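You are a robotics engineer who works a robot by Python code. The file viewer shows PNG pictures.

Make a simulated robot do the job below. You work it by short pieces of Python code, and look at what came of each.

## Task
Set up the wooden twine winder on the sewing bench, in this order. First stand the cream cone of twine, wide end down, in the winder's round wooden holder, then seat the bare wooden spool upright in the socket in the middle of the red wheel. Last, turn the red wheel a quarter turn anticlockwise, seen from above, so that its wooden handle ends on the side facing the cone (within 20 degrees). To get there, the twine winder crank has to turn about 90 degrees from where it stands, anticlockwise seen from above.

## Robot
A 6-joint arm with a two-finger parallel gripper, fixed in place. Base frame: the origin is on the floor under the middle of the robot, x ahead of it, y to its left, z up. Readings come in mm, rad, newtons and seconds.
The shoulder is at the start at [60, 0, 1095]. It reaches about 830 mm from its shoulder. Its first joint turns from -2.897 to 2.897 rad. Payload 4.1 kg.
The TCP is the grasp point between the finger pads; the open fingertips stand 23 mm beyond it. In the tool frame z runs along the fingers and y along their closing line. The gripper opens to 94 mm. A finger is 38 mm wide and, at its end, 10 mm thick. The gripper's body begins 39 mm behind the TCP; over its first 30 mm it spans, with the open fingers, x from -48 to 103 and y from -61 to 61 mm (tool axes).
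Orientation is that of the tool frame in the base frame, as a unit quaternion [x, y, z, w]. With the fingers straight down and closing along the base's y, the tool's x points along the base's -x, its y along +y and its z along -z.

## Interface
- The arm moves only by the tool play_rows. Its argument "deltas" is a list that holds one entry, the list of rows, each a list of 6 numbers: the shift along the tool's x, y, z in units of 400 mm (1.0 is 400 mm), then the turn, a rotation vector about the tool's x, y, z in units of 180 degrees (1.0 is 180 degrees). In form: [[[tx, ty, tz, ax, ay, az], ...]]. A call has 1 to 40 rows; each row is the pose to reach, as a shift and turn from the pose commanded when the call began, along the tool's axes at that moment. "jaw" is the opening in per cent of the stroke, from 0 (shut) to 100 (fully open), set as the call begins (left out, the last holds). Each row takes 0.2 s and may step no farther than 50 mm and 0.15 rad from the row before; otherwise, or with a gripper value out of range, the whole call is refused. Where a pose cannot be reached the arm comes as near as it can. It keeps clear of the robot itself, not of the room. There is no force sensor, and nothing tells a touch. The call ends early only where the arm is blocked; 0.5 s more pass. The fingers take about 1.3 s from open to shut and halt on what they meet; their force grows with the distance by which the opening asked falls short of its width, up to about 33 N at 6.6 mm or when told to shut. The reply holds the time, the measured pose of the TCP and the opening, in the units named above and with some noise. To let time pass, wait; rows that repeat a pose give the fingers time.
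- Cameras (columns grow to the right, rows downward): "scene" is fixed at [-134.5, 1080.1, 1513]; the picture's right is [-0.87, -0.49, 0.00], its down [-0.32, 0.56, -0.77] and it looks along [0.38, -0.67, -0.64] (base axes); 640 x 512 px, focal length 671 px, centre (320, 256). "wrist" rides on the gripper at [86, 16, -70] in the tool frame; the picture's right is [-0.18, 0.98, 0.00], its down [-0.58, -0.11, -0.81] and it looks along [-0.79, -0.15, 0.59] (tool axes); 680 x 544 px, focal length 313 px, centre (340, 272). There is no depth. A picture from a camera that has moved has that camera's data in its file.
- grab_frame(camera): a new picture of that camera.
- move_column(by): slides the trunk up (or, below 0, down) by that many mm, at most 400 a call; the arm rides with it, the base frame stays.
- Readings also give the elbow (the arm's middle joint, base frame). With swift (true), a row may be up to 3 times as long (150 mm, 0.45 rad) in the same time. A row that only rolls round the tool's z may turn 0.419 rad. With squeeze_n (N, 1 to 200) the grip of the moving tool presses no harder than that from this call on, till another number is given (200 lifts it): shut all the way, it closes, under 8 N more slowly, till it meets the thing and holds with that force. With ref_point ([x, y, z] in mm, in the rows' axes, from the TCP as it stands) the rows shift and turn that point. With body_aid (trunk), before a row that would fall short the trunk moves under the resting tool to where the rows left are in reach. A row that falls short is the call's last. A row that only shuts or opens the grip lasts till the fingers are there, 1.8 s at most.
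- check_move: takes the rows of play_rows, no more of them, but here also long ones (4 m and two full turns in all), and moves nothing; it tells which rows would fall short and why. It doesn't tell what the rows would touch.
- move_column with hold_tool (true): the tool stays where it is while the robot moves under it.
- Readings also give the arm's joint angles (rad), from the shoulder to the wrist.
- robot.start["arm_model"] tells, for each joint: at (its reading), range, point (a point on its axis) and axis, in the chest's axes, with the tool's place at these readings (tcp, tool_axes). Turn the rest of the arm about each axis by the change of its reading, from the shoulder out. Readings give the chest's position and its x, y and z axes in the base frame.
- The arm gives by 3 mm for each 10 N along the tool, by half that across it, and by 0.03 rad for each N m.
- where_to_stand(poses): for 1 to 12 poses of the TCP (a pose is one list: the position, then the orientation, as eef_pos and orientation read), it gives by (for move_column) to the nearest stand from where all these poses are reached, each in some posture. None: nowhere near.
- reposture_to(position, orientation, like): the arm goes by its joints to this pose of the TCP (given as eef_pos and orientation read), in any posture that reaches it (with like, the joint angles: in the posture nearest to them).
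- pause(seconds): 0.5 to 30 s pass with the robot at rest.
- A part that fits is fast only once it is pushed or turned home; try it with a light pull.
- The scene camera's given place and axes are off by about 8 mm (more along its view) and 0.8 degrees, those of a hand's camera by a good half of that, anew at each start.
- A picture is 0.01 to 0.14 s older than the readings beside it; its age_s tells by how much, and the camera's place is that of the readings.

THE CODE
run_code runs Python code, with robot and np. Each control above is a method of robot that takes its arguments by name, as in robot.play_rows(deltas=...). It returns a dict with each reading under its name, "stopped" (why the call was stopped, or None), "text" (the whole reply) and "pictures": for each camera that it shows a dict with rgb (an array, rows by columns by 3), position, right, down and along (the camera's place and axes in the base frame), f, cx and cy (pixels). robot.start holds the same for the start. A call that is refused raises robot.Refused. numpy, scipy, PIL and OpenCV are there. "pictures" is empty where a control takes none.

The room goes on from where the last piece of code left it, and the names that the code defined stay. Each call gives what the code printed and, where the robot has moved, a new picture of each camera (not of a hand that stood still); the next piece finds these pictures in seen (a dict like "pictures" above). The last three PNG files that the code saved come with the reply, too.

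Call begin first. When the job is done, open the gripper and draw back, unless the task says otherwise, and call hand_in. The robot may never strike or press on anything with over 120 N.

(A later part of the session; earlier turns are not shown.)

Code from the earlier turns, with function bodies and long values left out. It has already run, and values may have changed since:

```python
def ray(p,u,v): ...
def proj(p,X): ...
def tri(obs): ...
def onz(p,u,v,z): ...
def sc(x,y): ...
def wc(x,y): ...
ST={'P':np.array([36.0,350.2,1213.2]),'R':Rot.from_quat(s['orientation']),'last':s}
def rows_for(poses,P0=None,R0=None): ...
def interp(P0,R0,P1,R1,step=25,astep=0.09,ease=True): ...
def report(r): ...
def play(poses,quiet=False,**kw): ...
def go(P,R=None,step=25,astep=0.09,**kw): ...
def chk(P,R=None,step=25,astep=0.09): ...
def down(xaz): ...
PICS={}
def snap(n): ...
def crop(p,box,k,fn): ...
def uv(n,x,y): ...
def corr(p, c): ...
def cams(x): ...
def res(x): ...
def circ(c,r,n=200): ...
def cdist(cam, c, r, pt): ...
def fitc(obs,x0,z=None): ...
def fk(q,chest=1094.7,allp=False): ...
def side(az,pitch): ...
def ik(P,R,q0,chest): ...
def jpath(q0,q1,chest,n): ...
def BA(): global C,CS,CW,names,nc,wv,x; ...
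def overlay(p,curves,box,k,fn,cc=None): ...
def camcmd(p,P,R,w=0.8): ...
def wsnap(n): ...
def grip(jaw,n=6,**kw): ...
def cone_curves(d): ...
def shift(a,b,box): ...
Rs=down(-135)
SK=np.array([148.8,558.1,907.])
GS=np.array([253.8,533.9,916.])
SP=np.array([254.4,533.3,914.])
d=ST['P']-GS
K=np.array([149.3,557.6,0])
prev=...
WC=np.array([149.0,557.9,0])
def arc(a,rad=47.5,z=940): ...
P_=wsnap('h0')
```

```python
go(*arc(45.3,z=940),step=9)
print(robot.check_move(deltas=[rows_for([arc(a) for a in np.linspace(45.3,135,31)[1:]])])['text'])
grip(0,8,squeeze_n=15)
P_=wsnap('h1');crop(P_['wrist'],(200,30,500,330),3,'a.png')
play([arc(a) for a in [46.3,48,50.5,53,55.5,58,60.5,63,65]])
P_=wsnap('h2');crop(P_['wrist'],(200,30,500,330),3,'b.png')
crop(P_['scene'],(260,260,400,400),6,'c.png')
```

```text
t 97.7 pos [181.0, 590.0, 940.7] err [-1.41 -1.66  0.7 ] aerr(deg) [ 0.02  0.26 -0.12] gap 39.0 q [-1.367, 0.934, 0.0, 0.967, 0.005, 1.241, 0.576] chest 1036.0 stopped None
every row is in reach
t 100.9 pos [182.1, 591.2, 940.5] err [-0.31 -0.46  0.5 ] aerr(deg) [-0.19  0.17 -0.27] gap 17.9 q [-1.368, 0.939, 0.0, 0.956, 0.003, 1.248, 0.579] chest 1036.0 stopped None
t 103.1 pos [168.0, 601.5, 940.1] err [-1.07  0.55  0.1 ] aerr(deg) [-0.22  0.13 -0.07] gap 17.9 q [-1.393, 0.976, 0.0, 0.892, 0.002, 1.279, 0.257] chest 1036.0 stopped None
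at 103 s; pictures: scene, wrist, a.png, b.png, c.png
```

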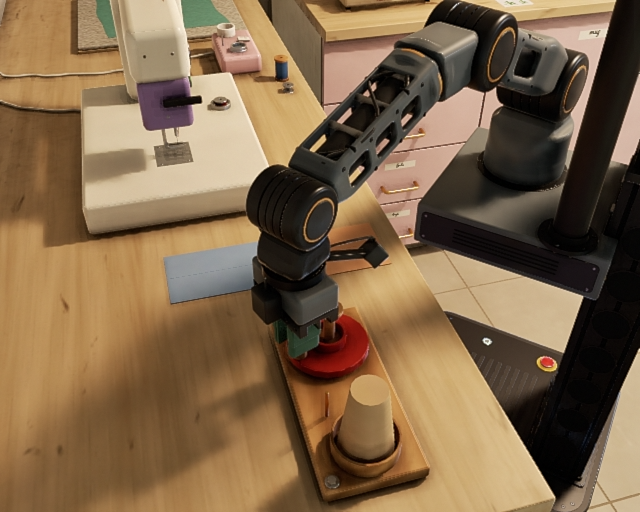

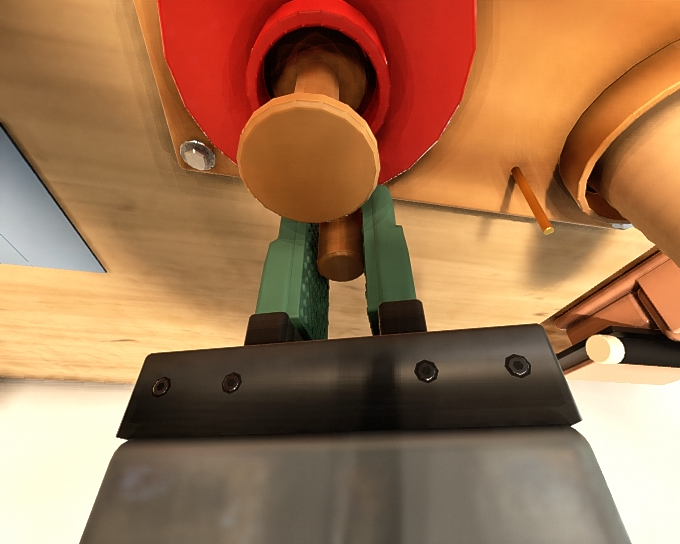

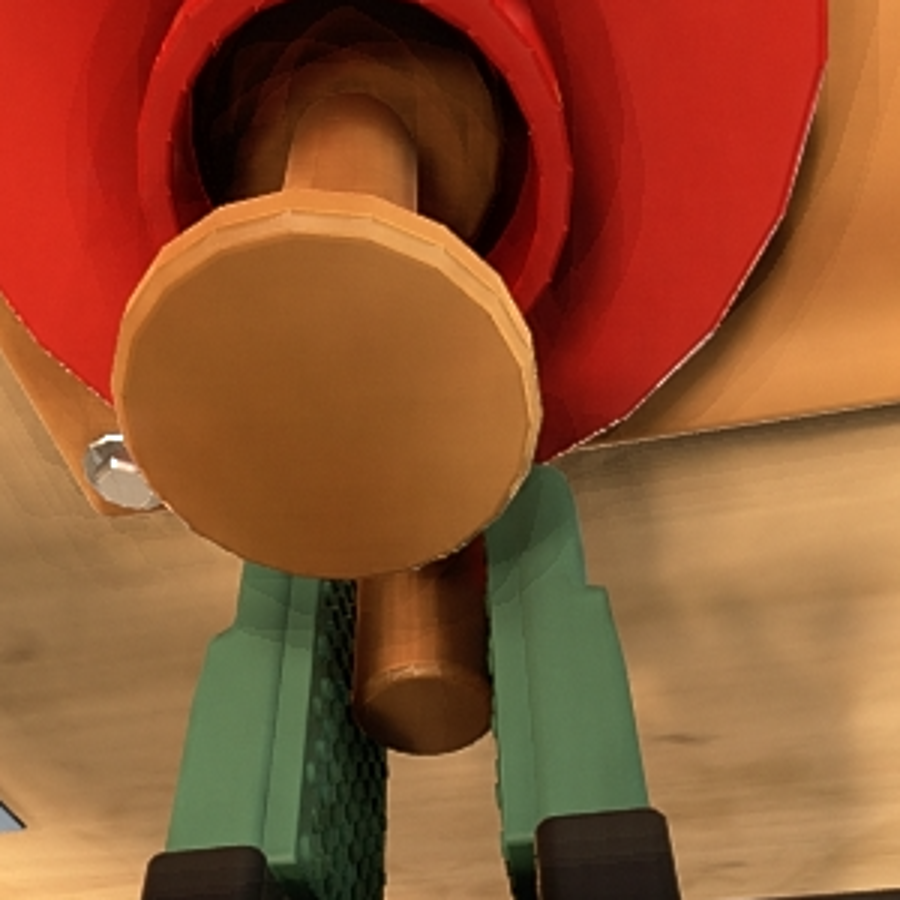

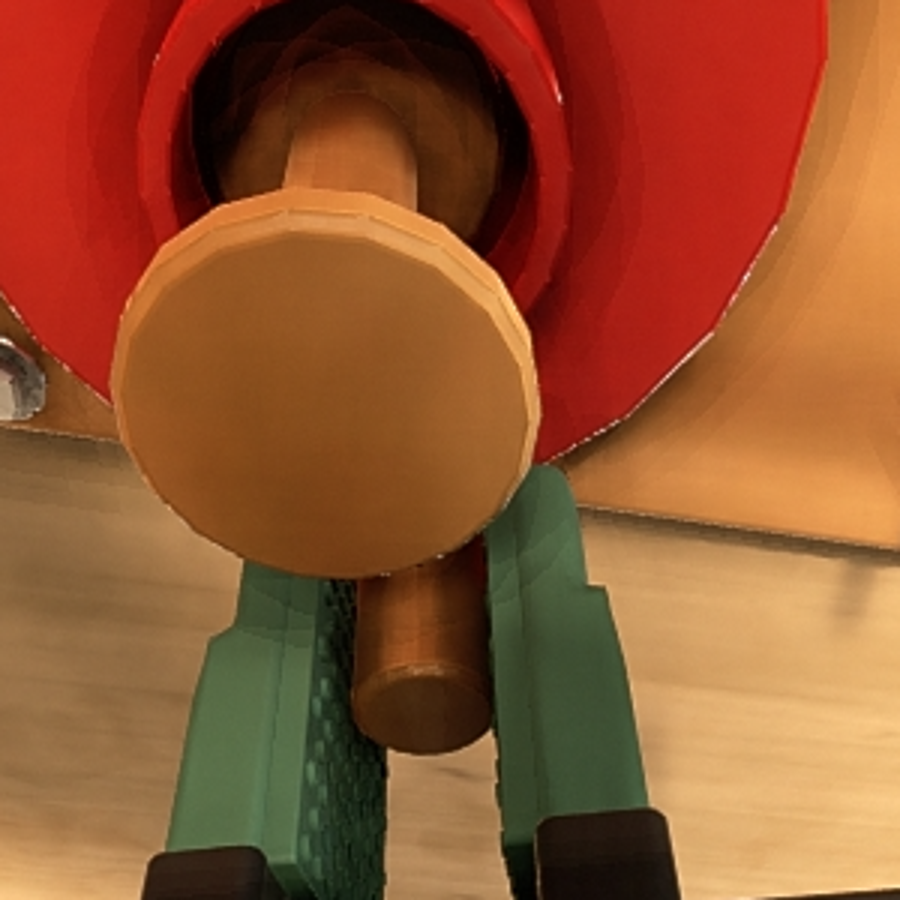

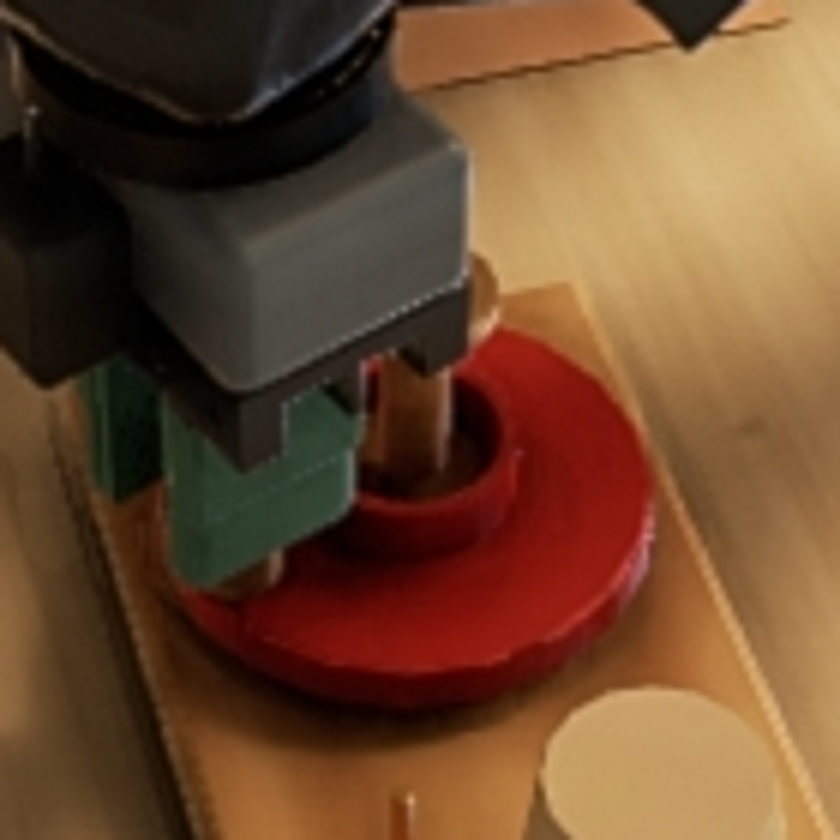

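```python
play([arc(a) for a in [66]+list(np.linspace(68,133,25))+[134.5,135.3]])
P_=wsnap('h3');crop(P_['wrist'],(200,30,500,330),3,'b.png')
```

```text
t 109.1 pos [115.1, 591.7, 941.1] err [-0.14  0.39  1.1 ] aerr(deg) [0.   0.   0.03] gap 17.9 q [-1.478, 0.895, 0.0, 1.037, 0.0, 1.21, -0.885] chest 1035.9 stopped None
at 109 s; pictures: scene, wrist, b.png
```

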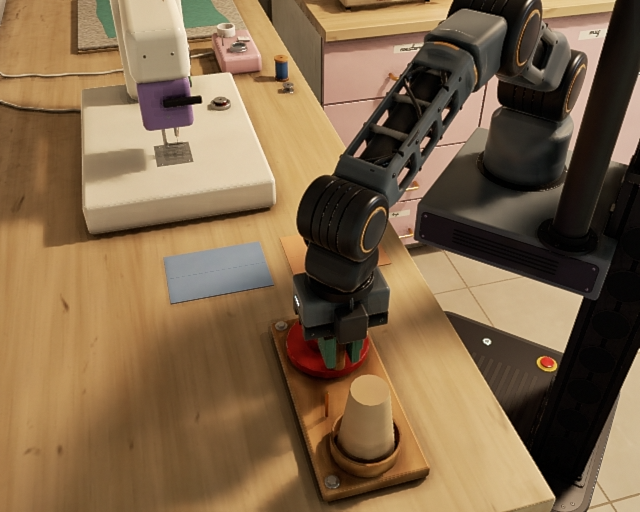

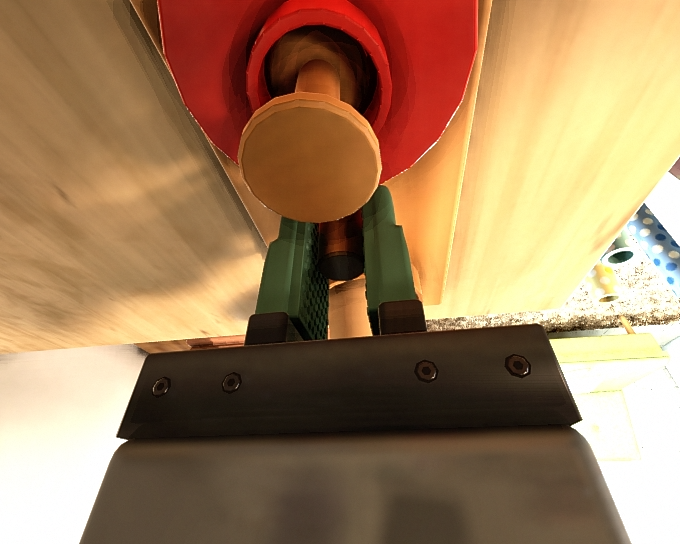

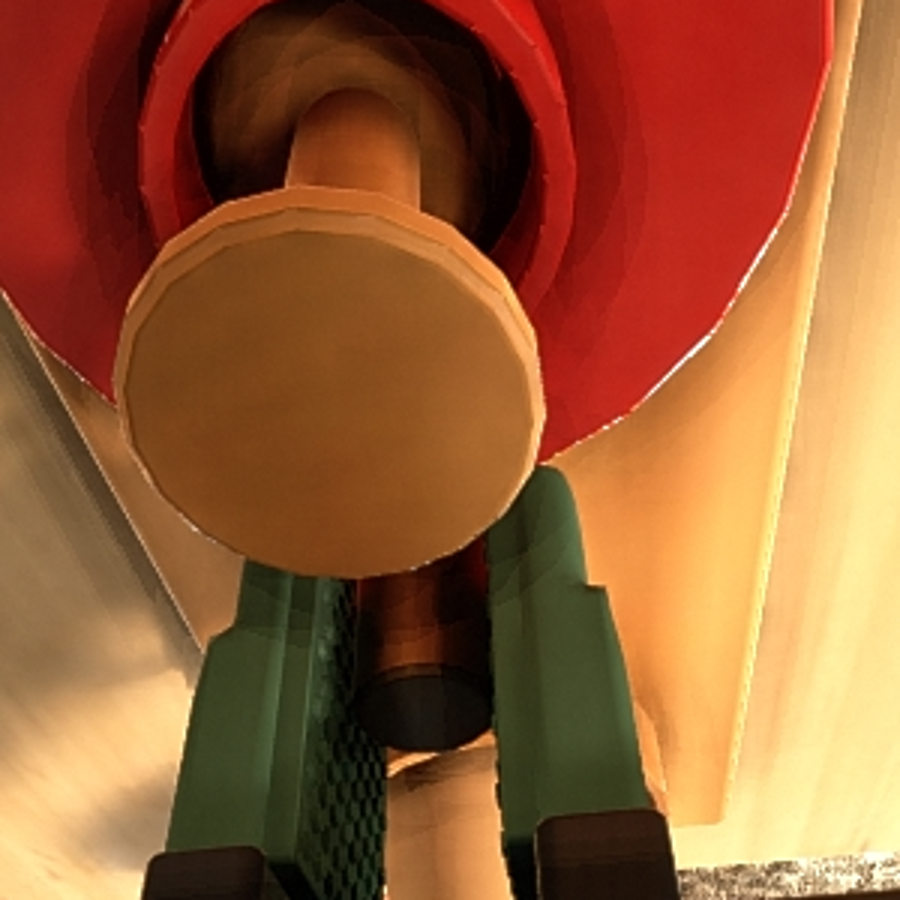

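```python
grip(45,6)
go(*arc(135.3,z=1020),step=12)
go([90,500,1110],down(-90),jaw=100)
robot.pause(seconds=3)
P_=wsnap('f')
hx=WC+[43.3*np.cos(np.radians(135)),43.3*np.sin(np.radians(135)),942.5]
cv=[circ([149,557.9,946],16.7),circ(hx,8.4),circ([42.8,663.8,973.5],20)]
overlay(P_['w'],cv,(170,40,490,330),4,'a.png')
overlay(P_['s'],cv,(240,270,460,512),5,'b.png')
```

```text
t 110.8 pos [113.9, 591.9, 942.2] err [-1.34  0.59  2.2 ] aerr(deg) [0.   0.   0.14] gap 41.7 q [-1.48, 0.897, 0.0, 1.031, 0.0, 1.213, -0.883] chest 1036.0 stopped None
t 112.9 pos [113.5, 592.2, 1020.1] err [-1.74  0.89  0.1 ] aerr(deg) [0.   0.   0.14] gap 41.7 q [-1.48, 0.833, 0.0, 0.909, 0.0, 1.4, -0.881] chest 1036.0 stopped None
t 115.3 pos [90.2, 500.7, 1111.3] err [0.2 0.7 1.3] aerr(deg) [ 0.16 -0.16  0.16] gap 94.3 q [-1.513, 0.426, 0.0, 1.304, -0.002, 1.408, -0.061] chest 1036.0 stopped None
at 118 s; pictures: scene, wrist, a.png, b.png
```

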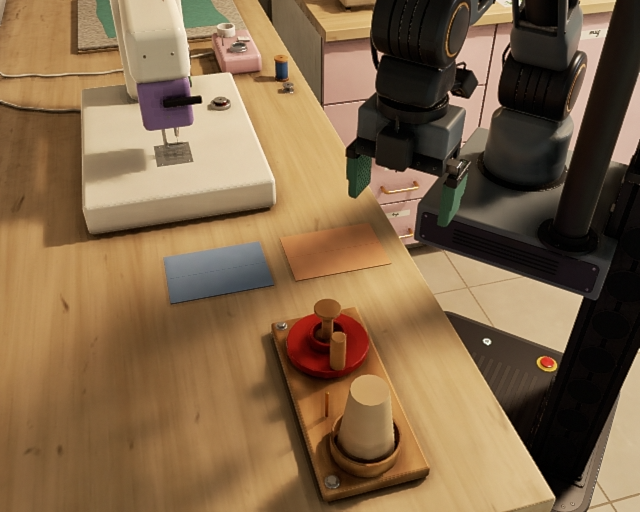

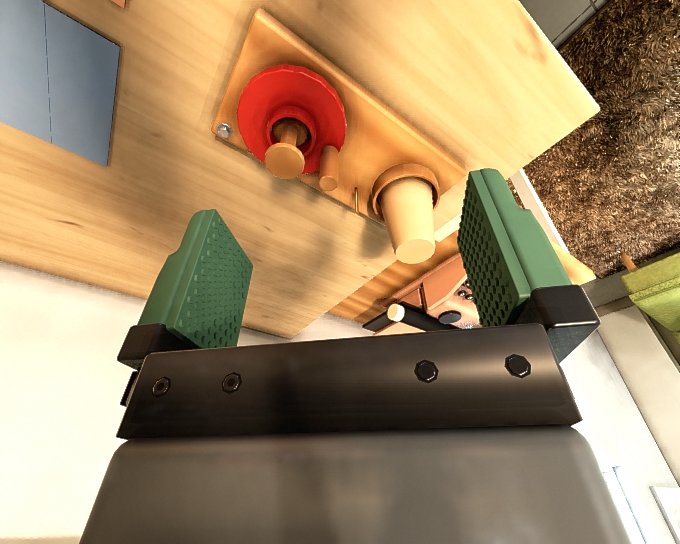

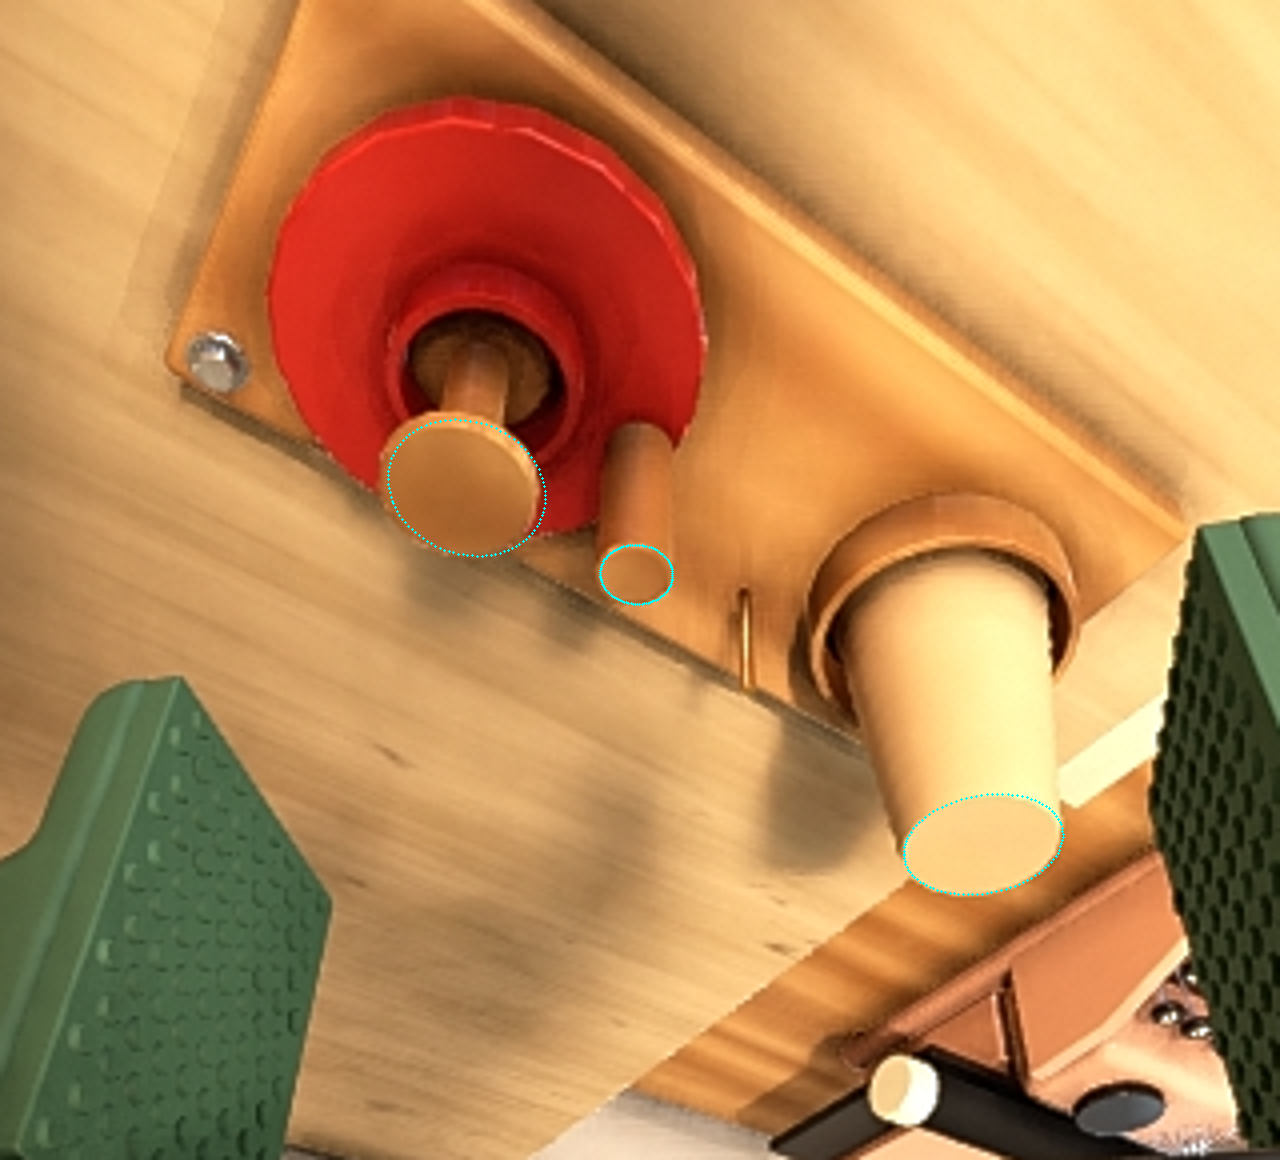

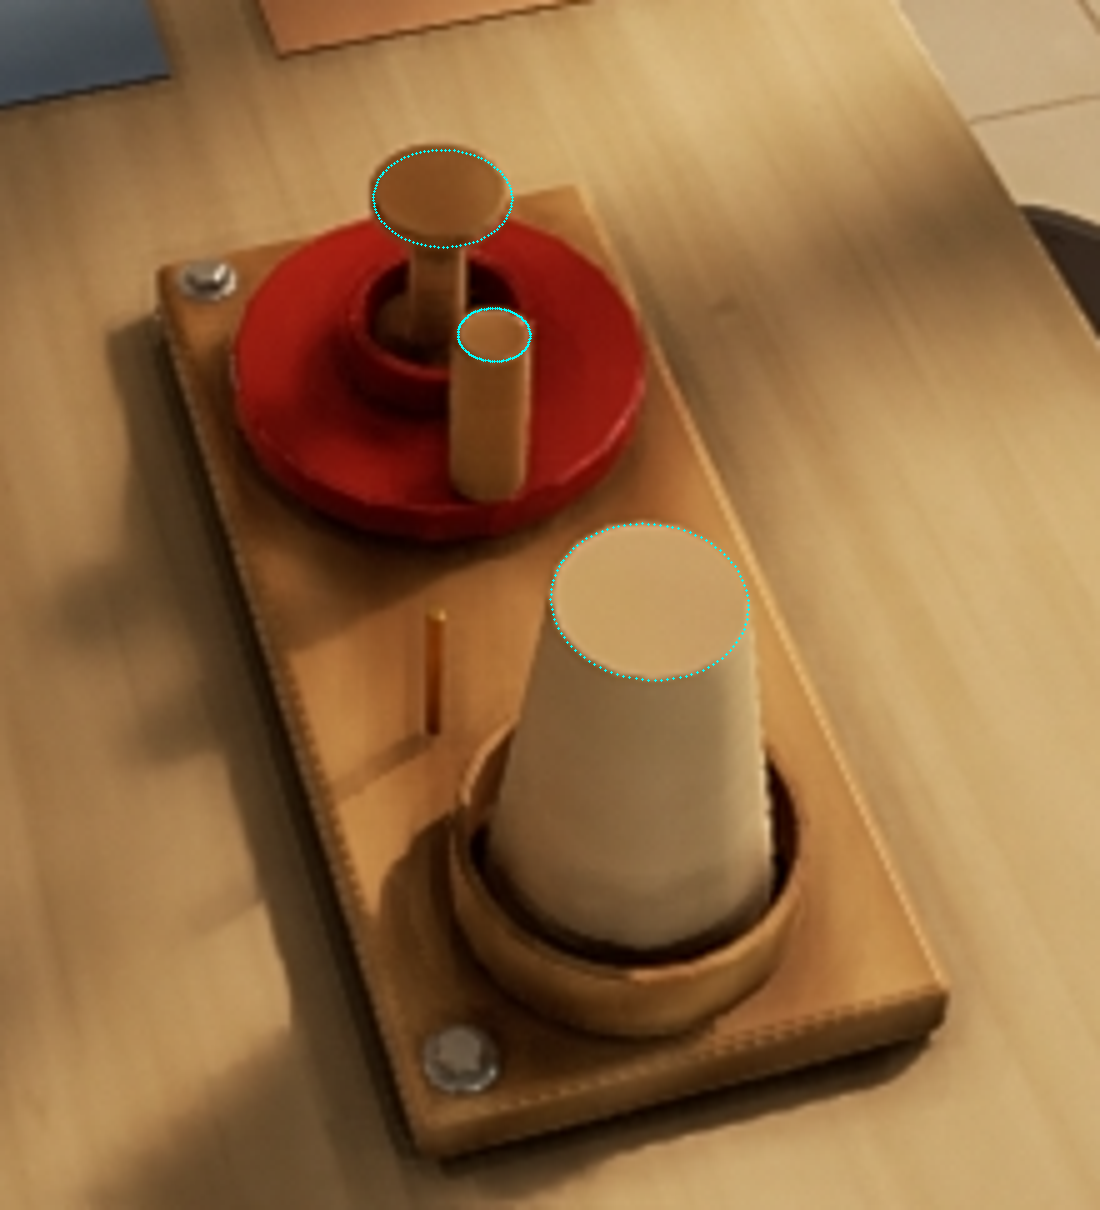

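Request:
hand_in()

```text
Handed in.
```

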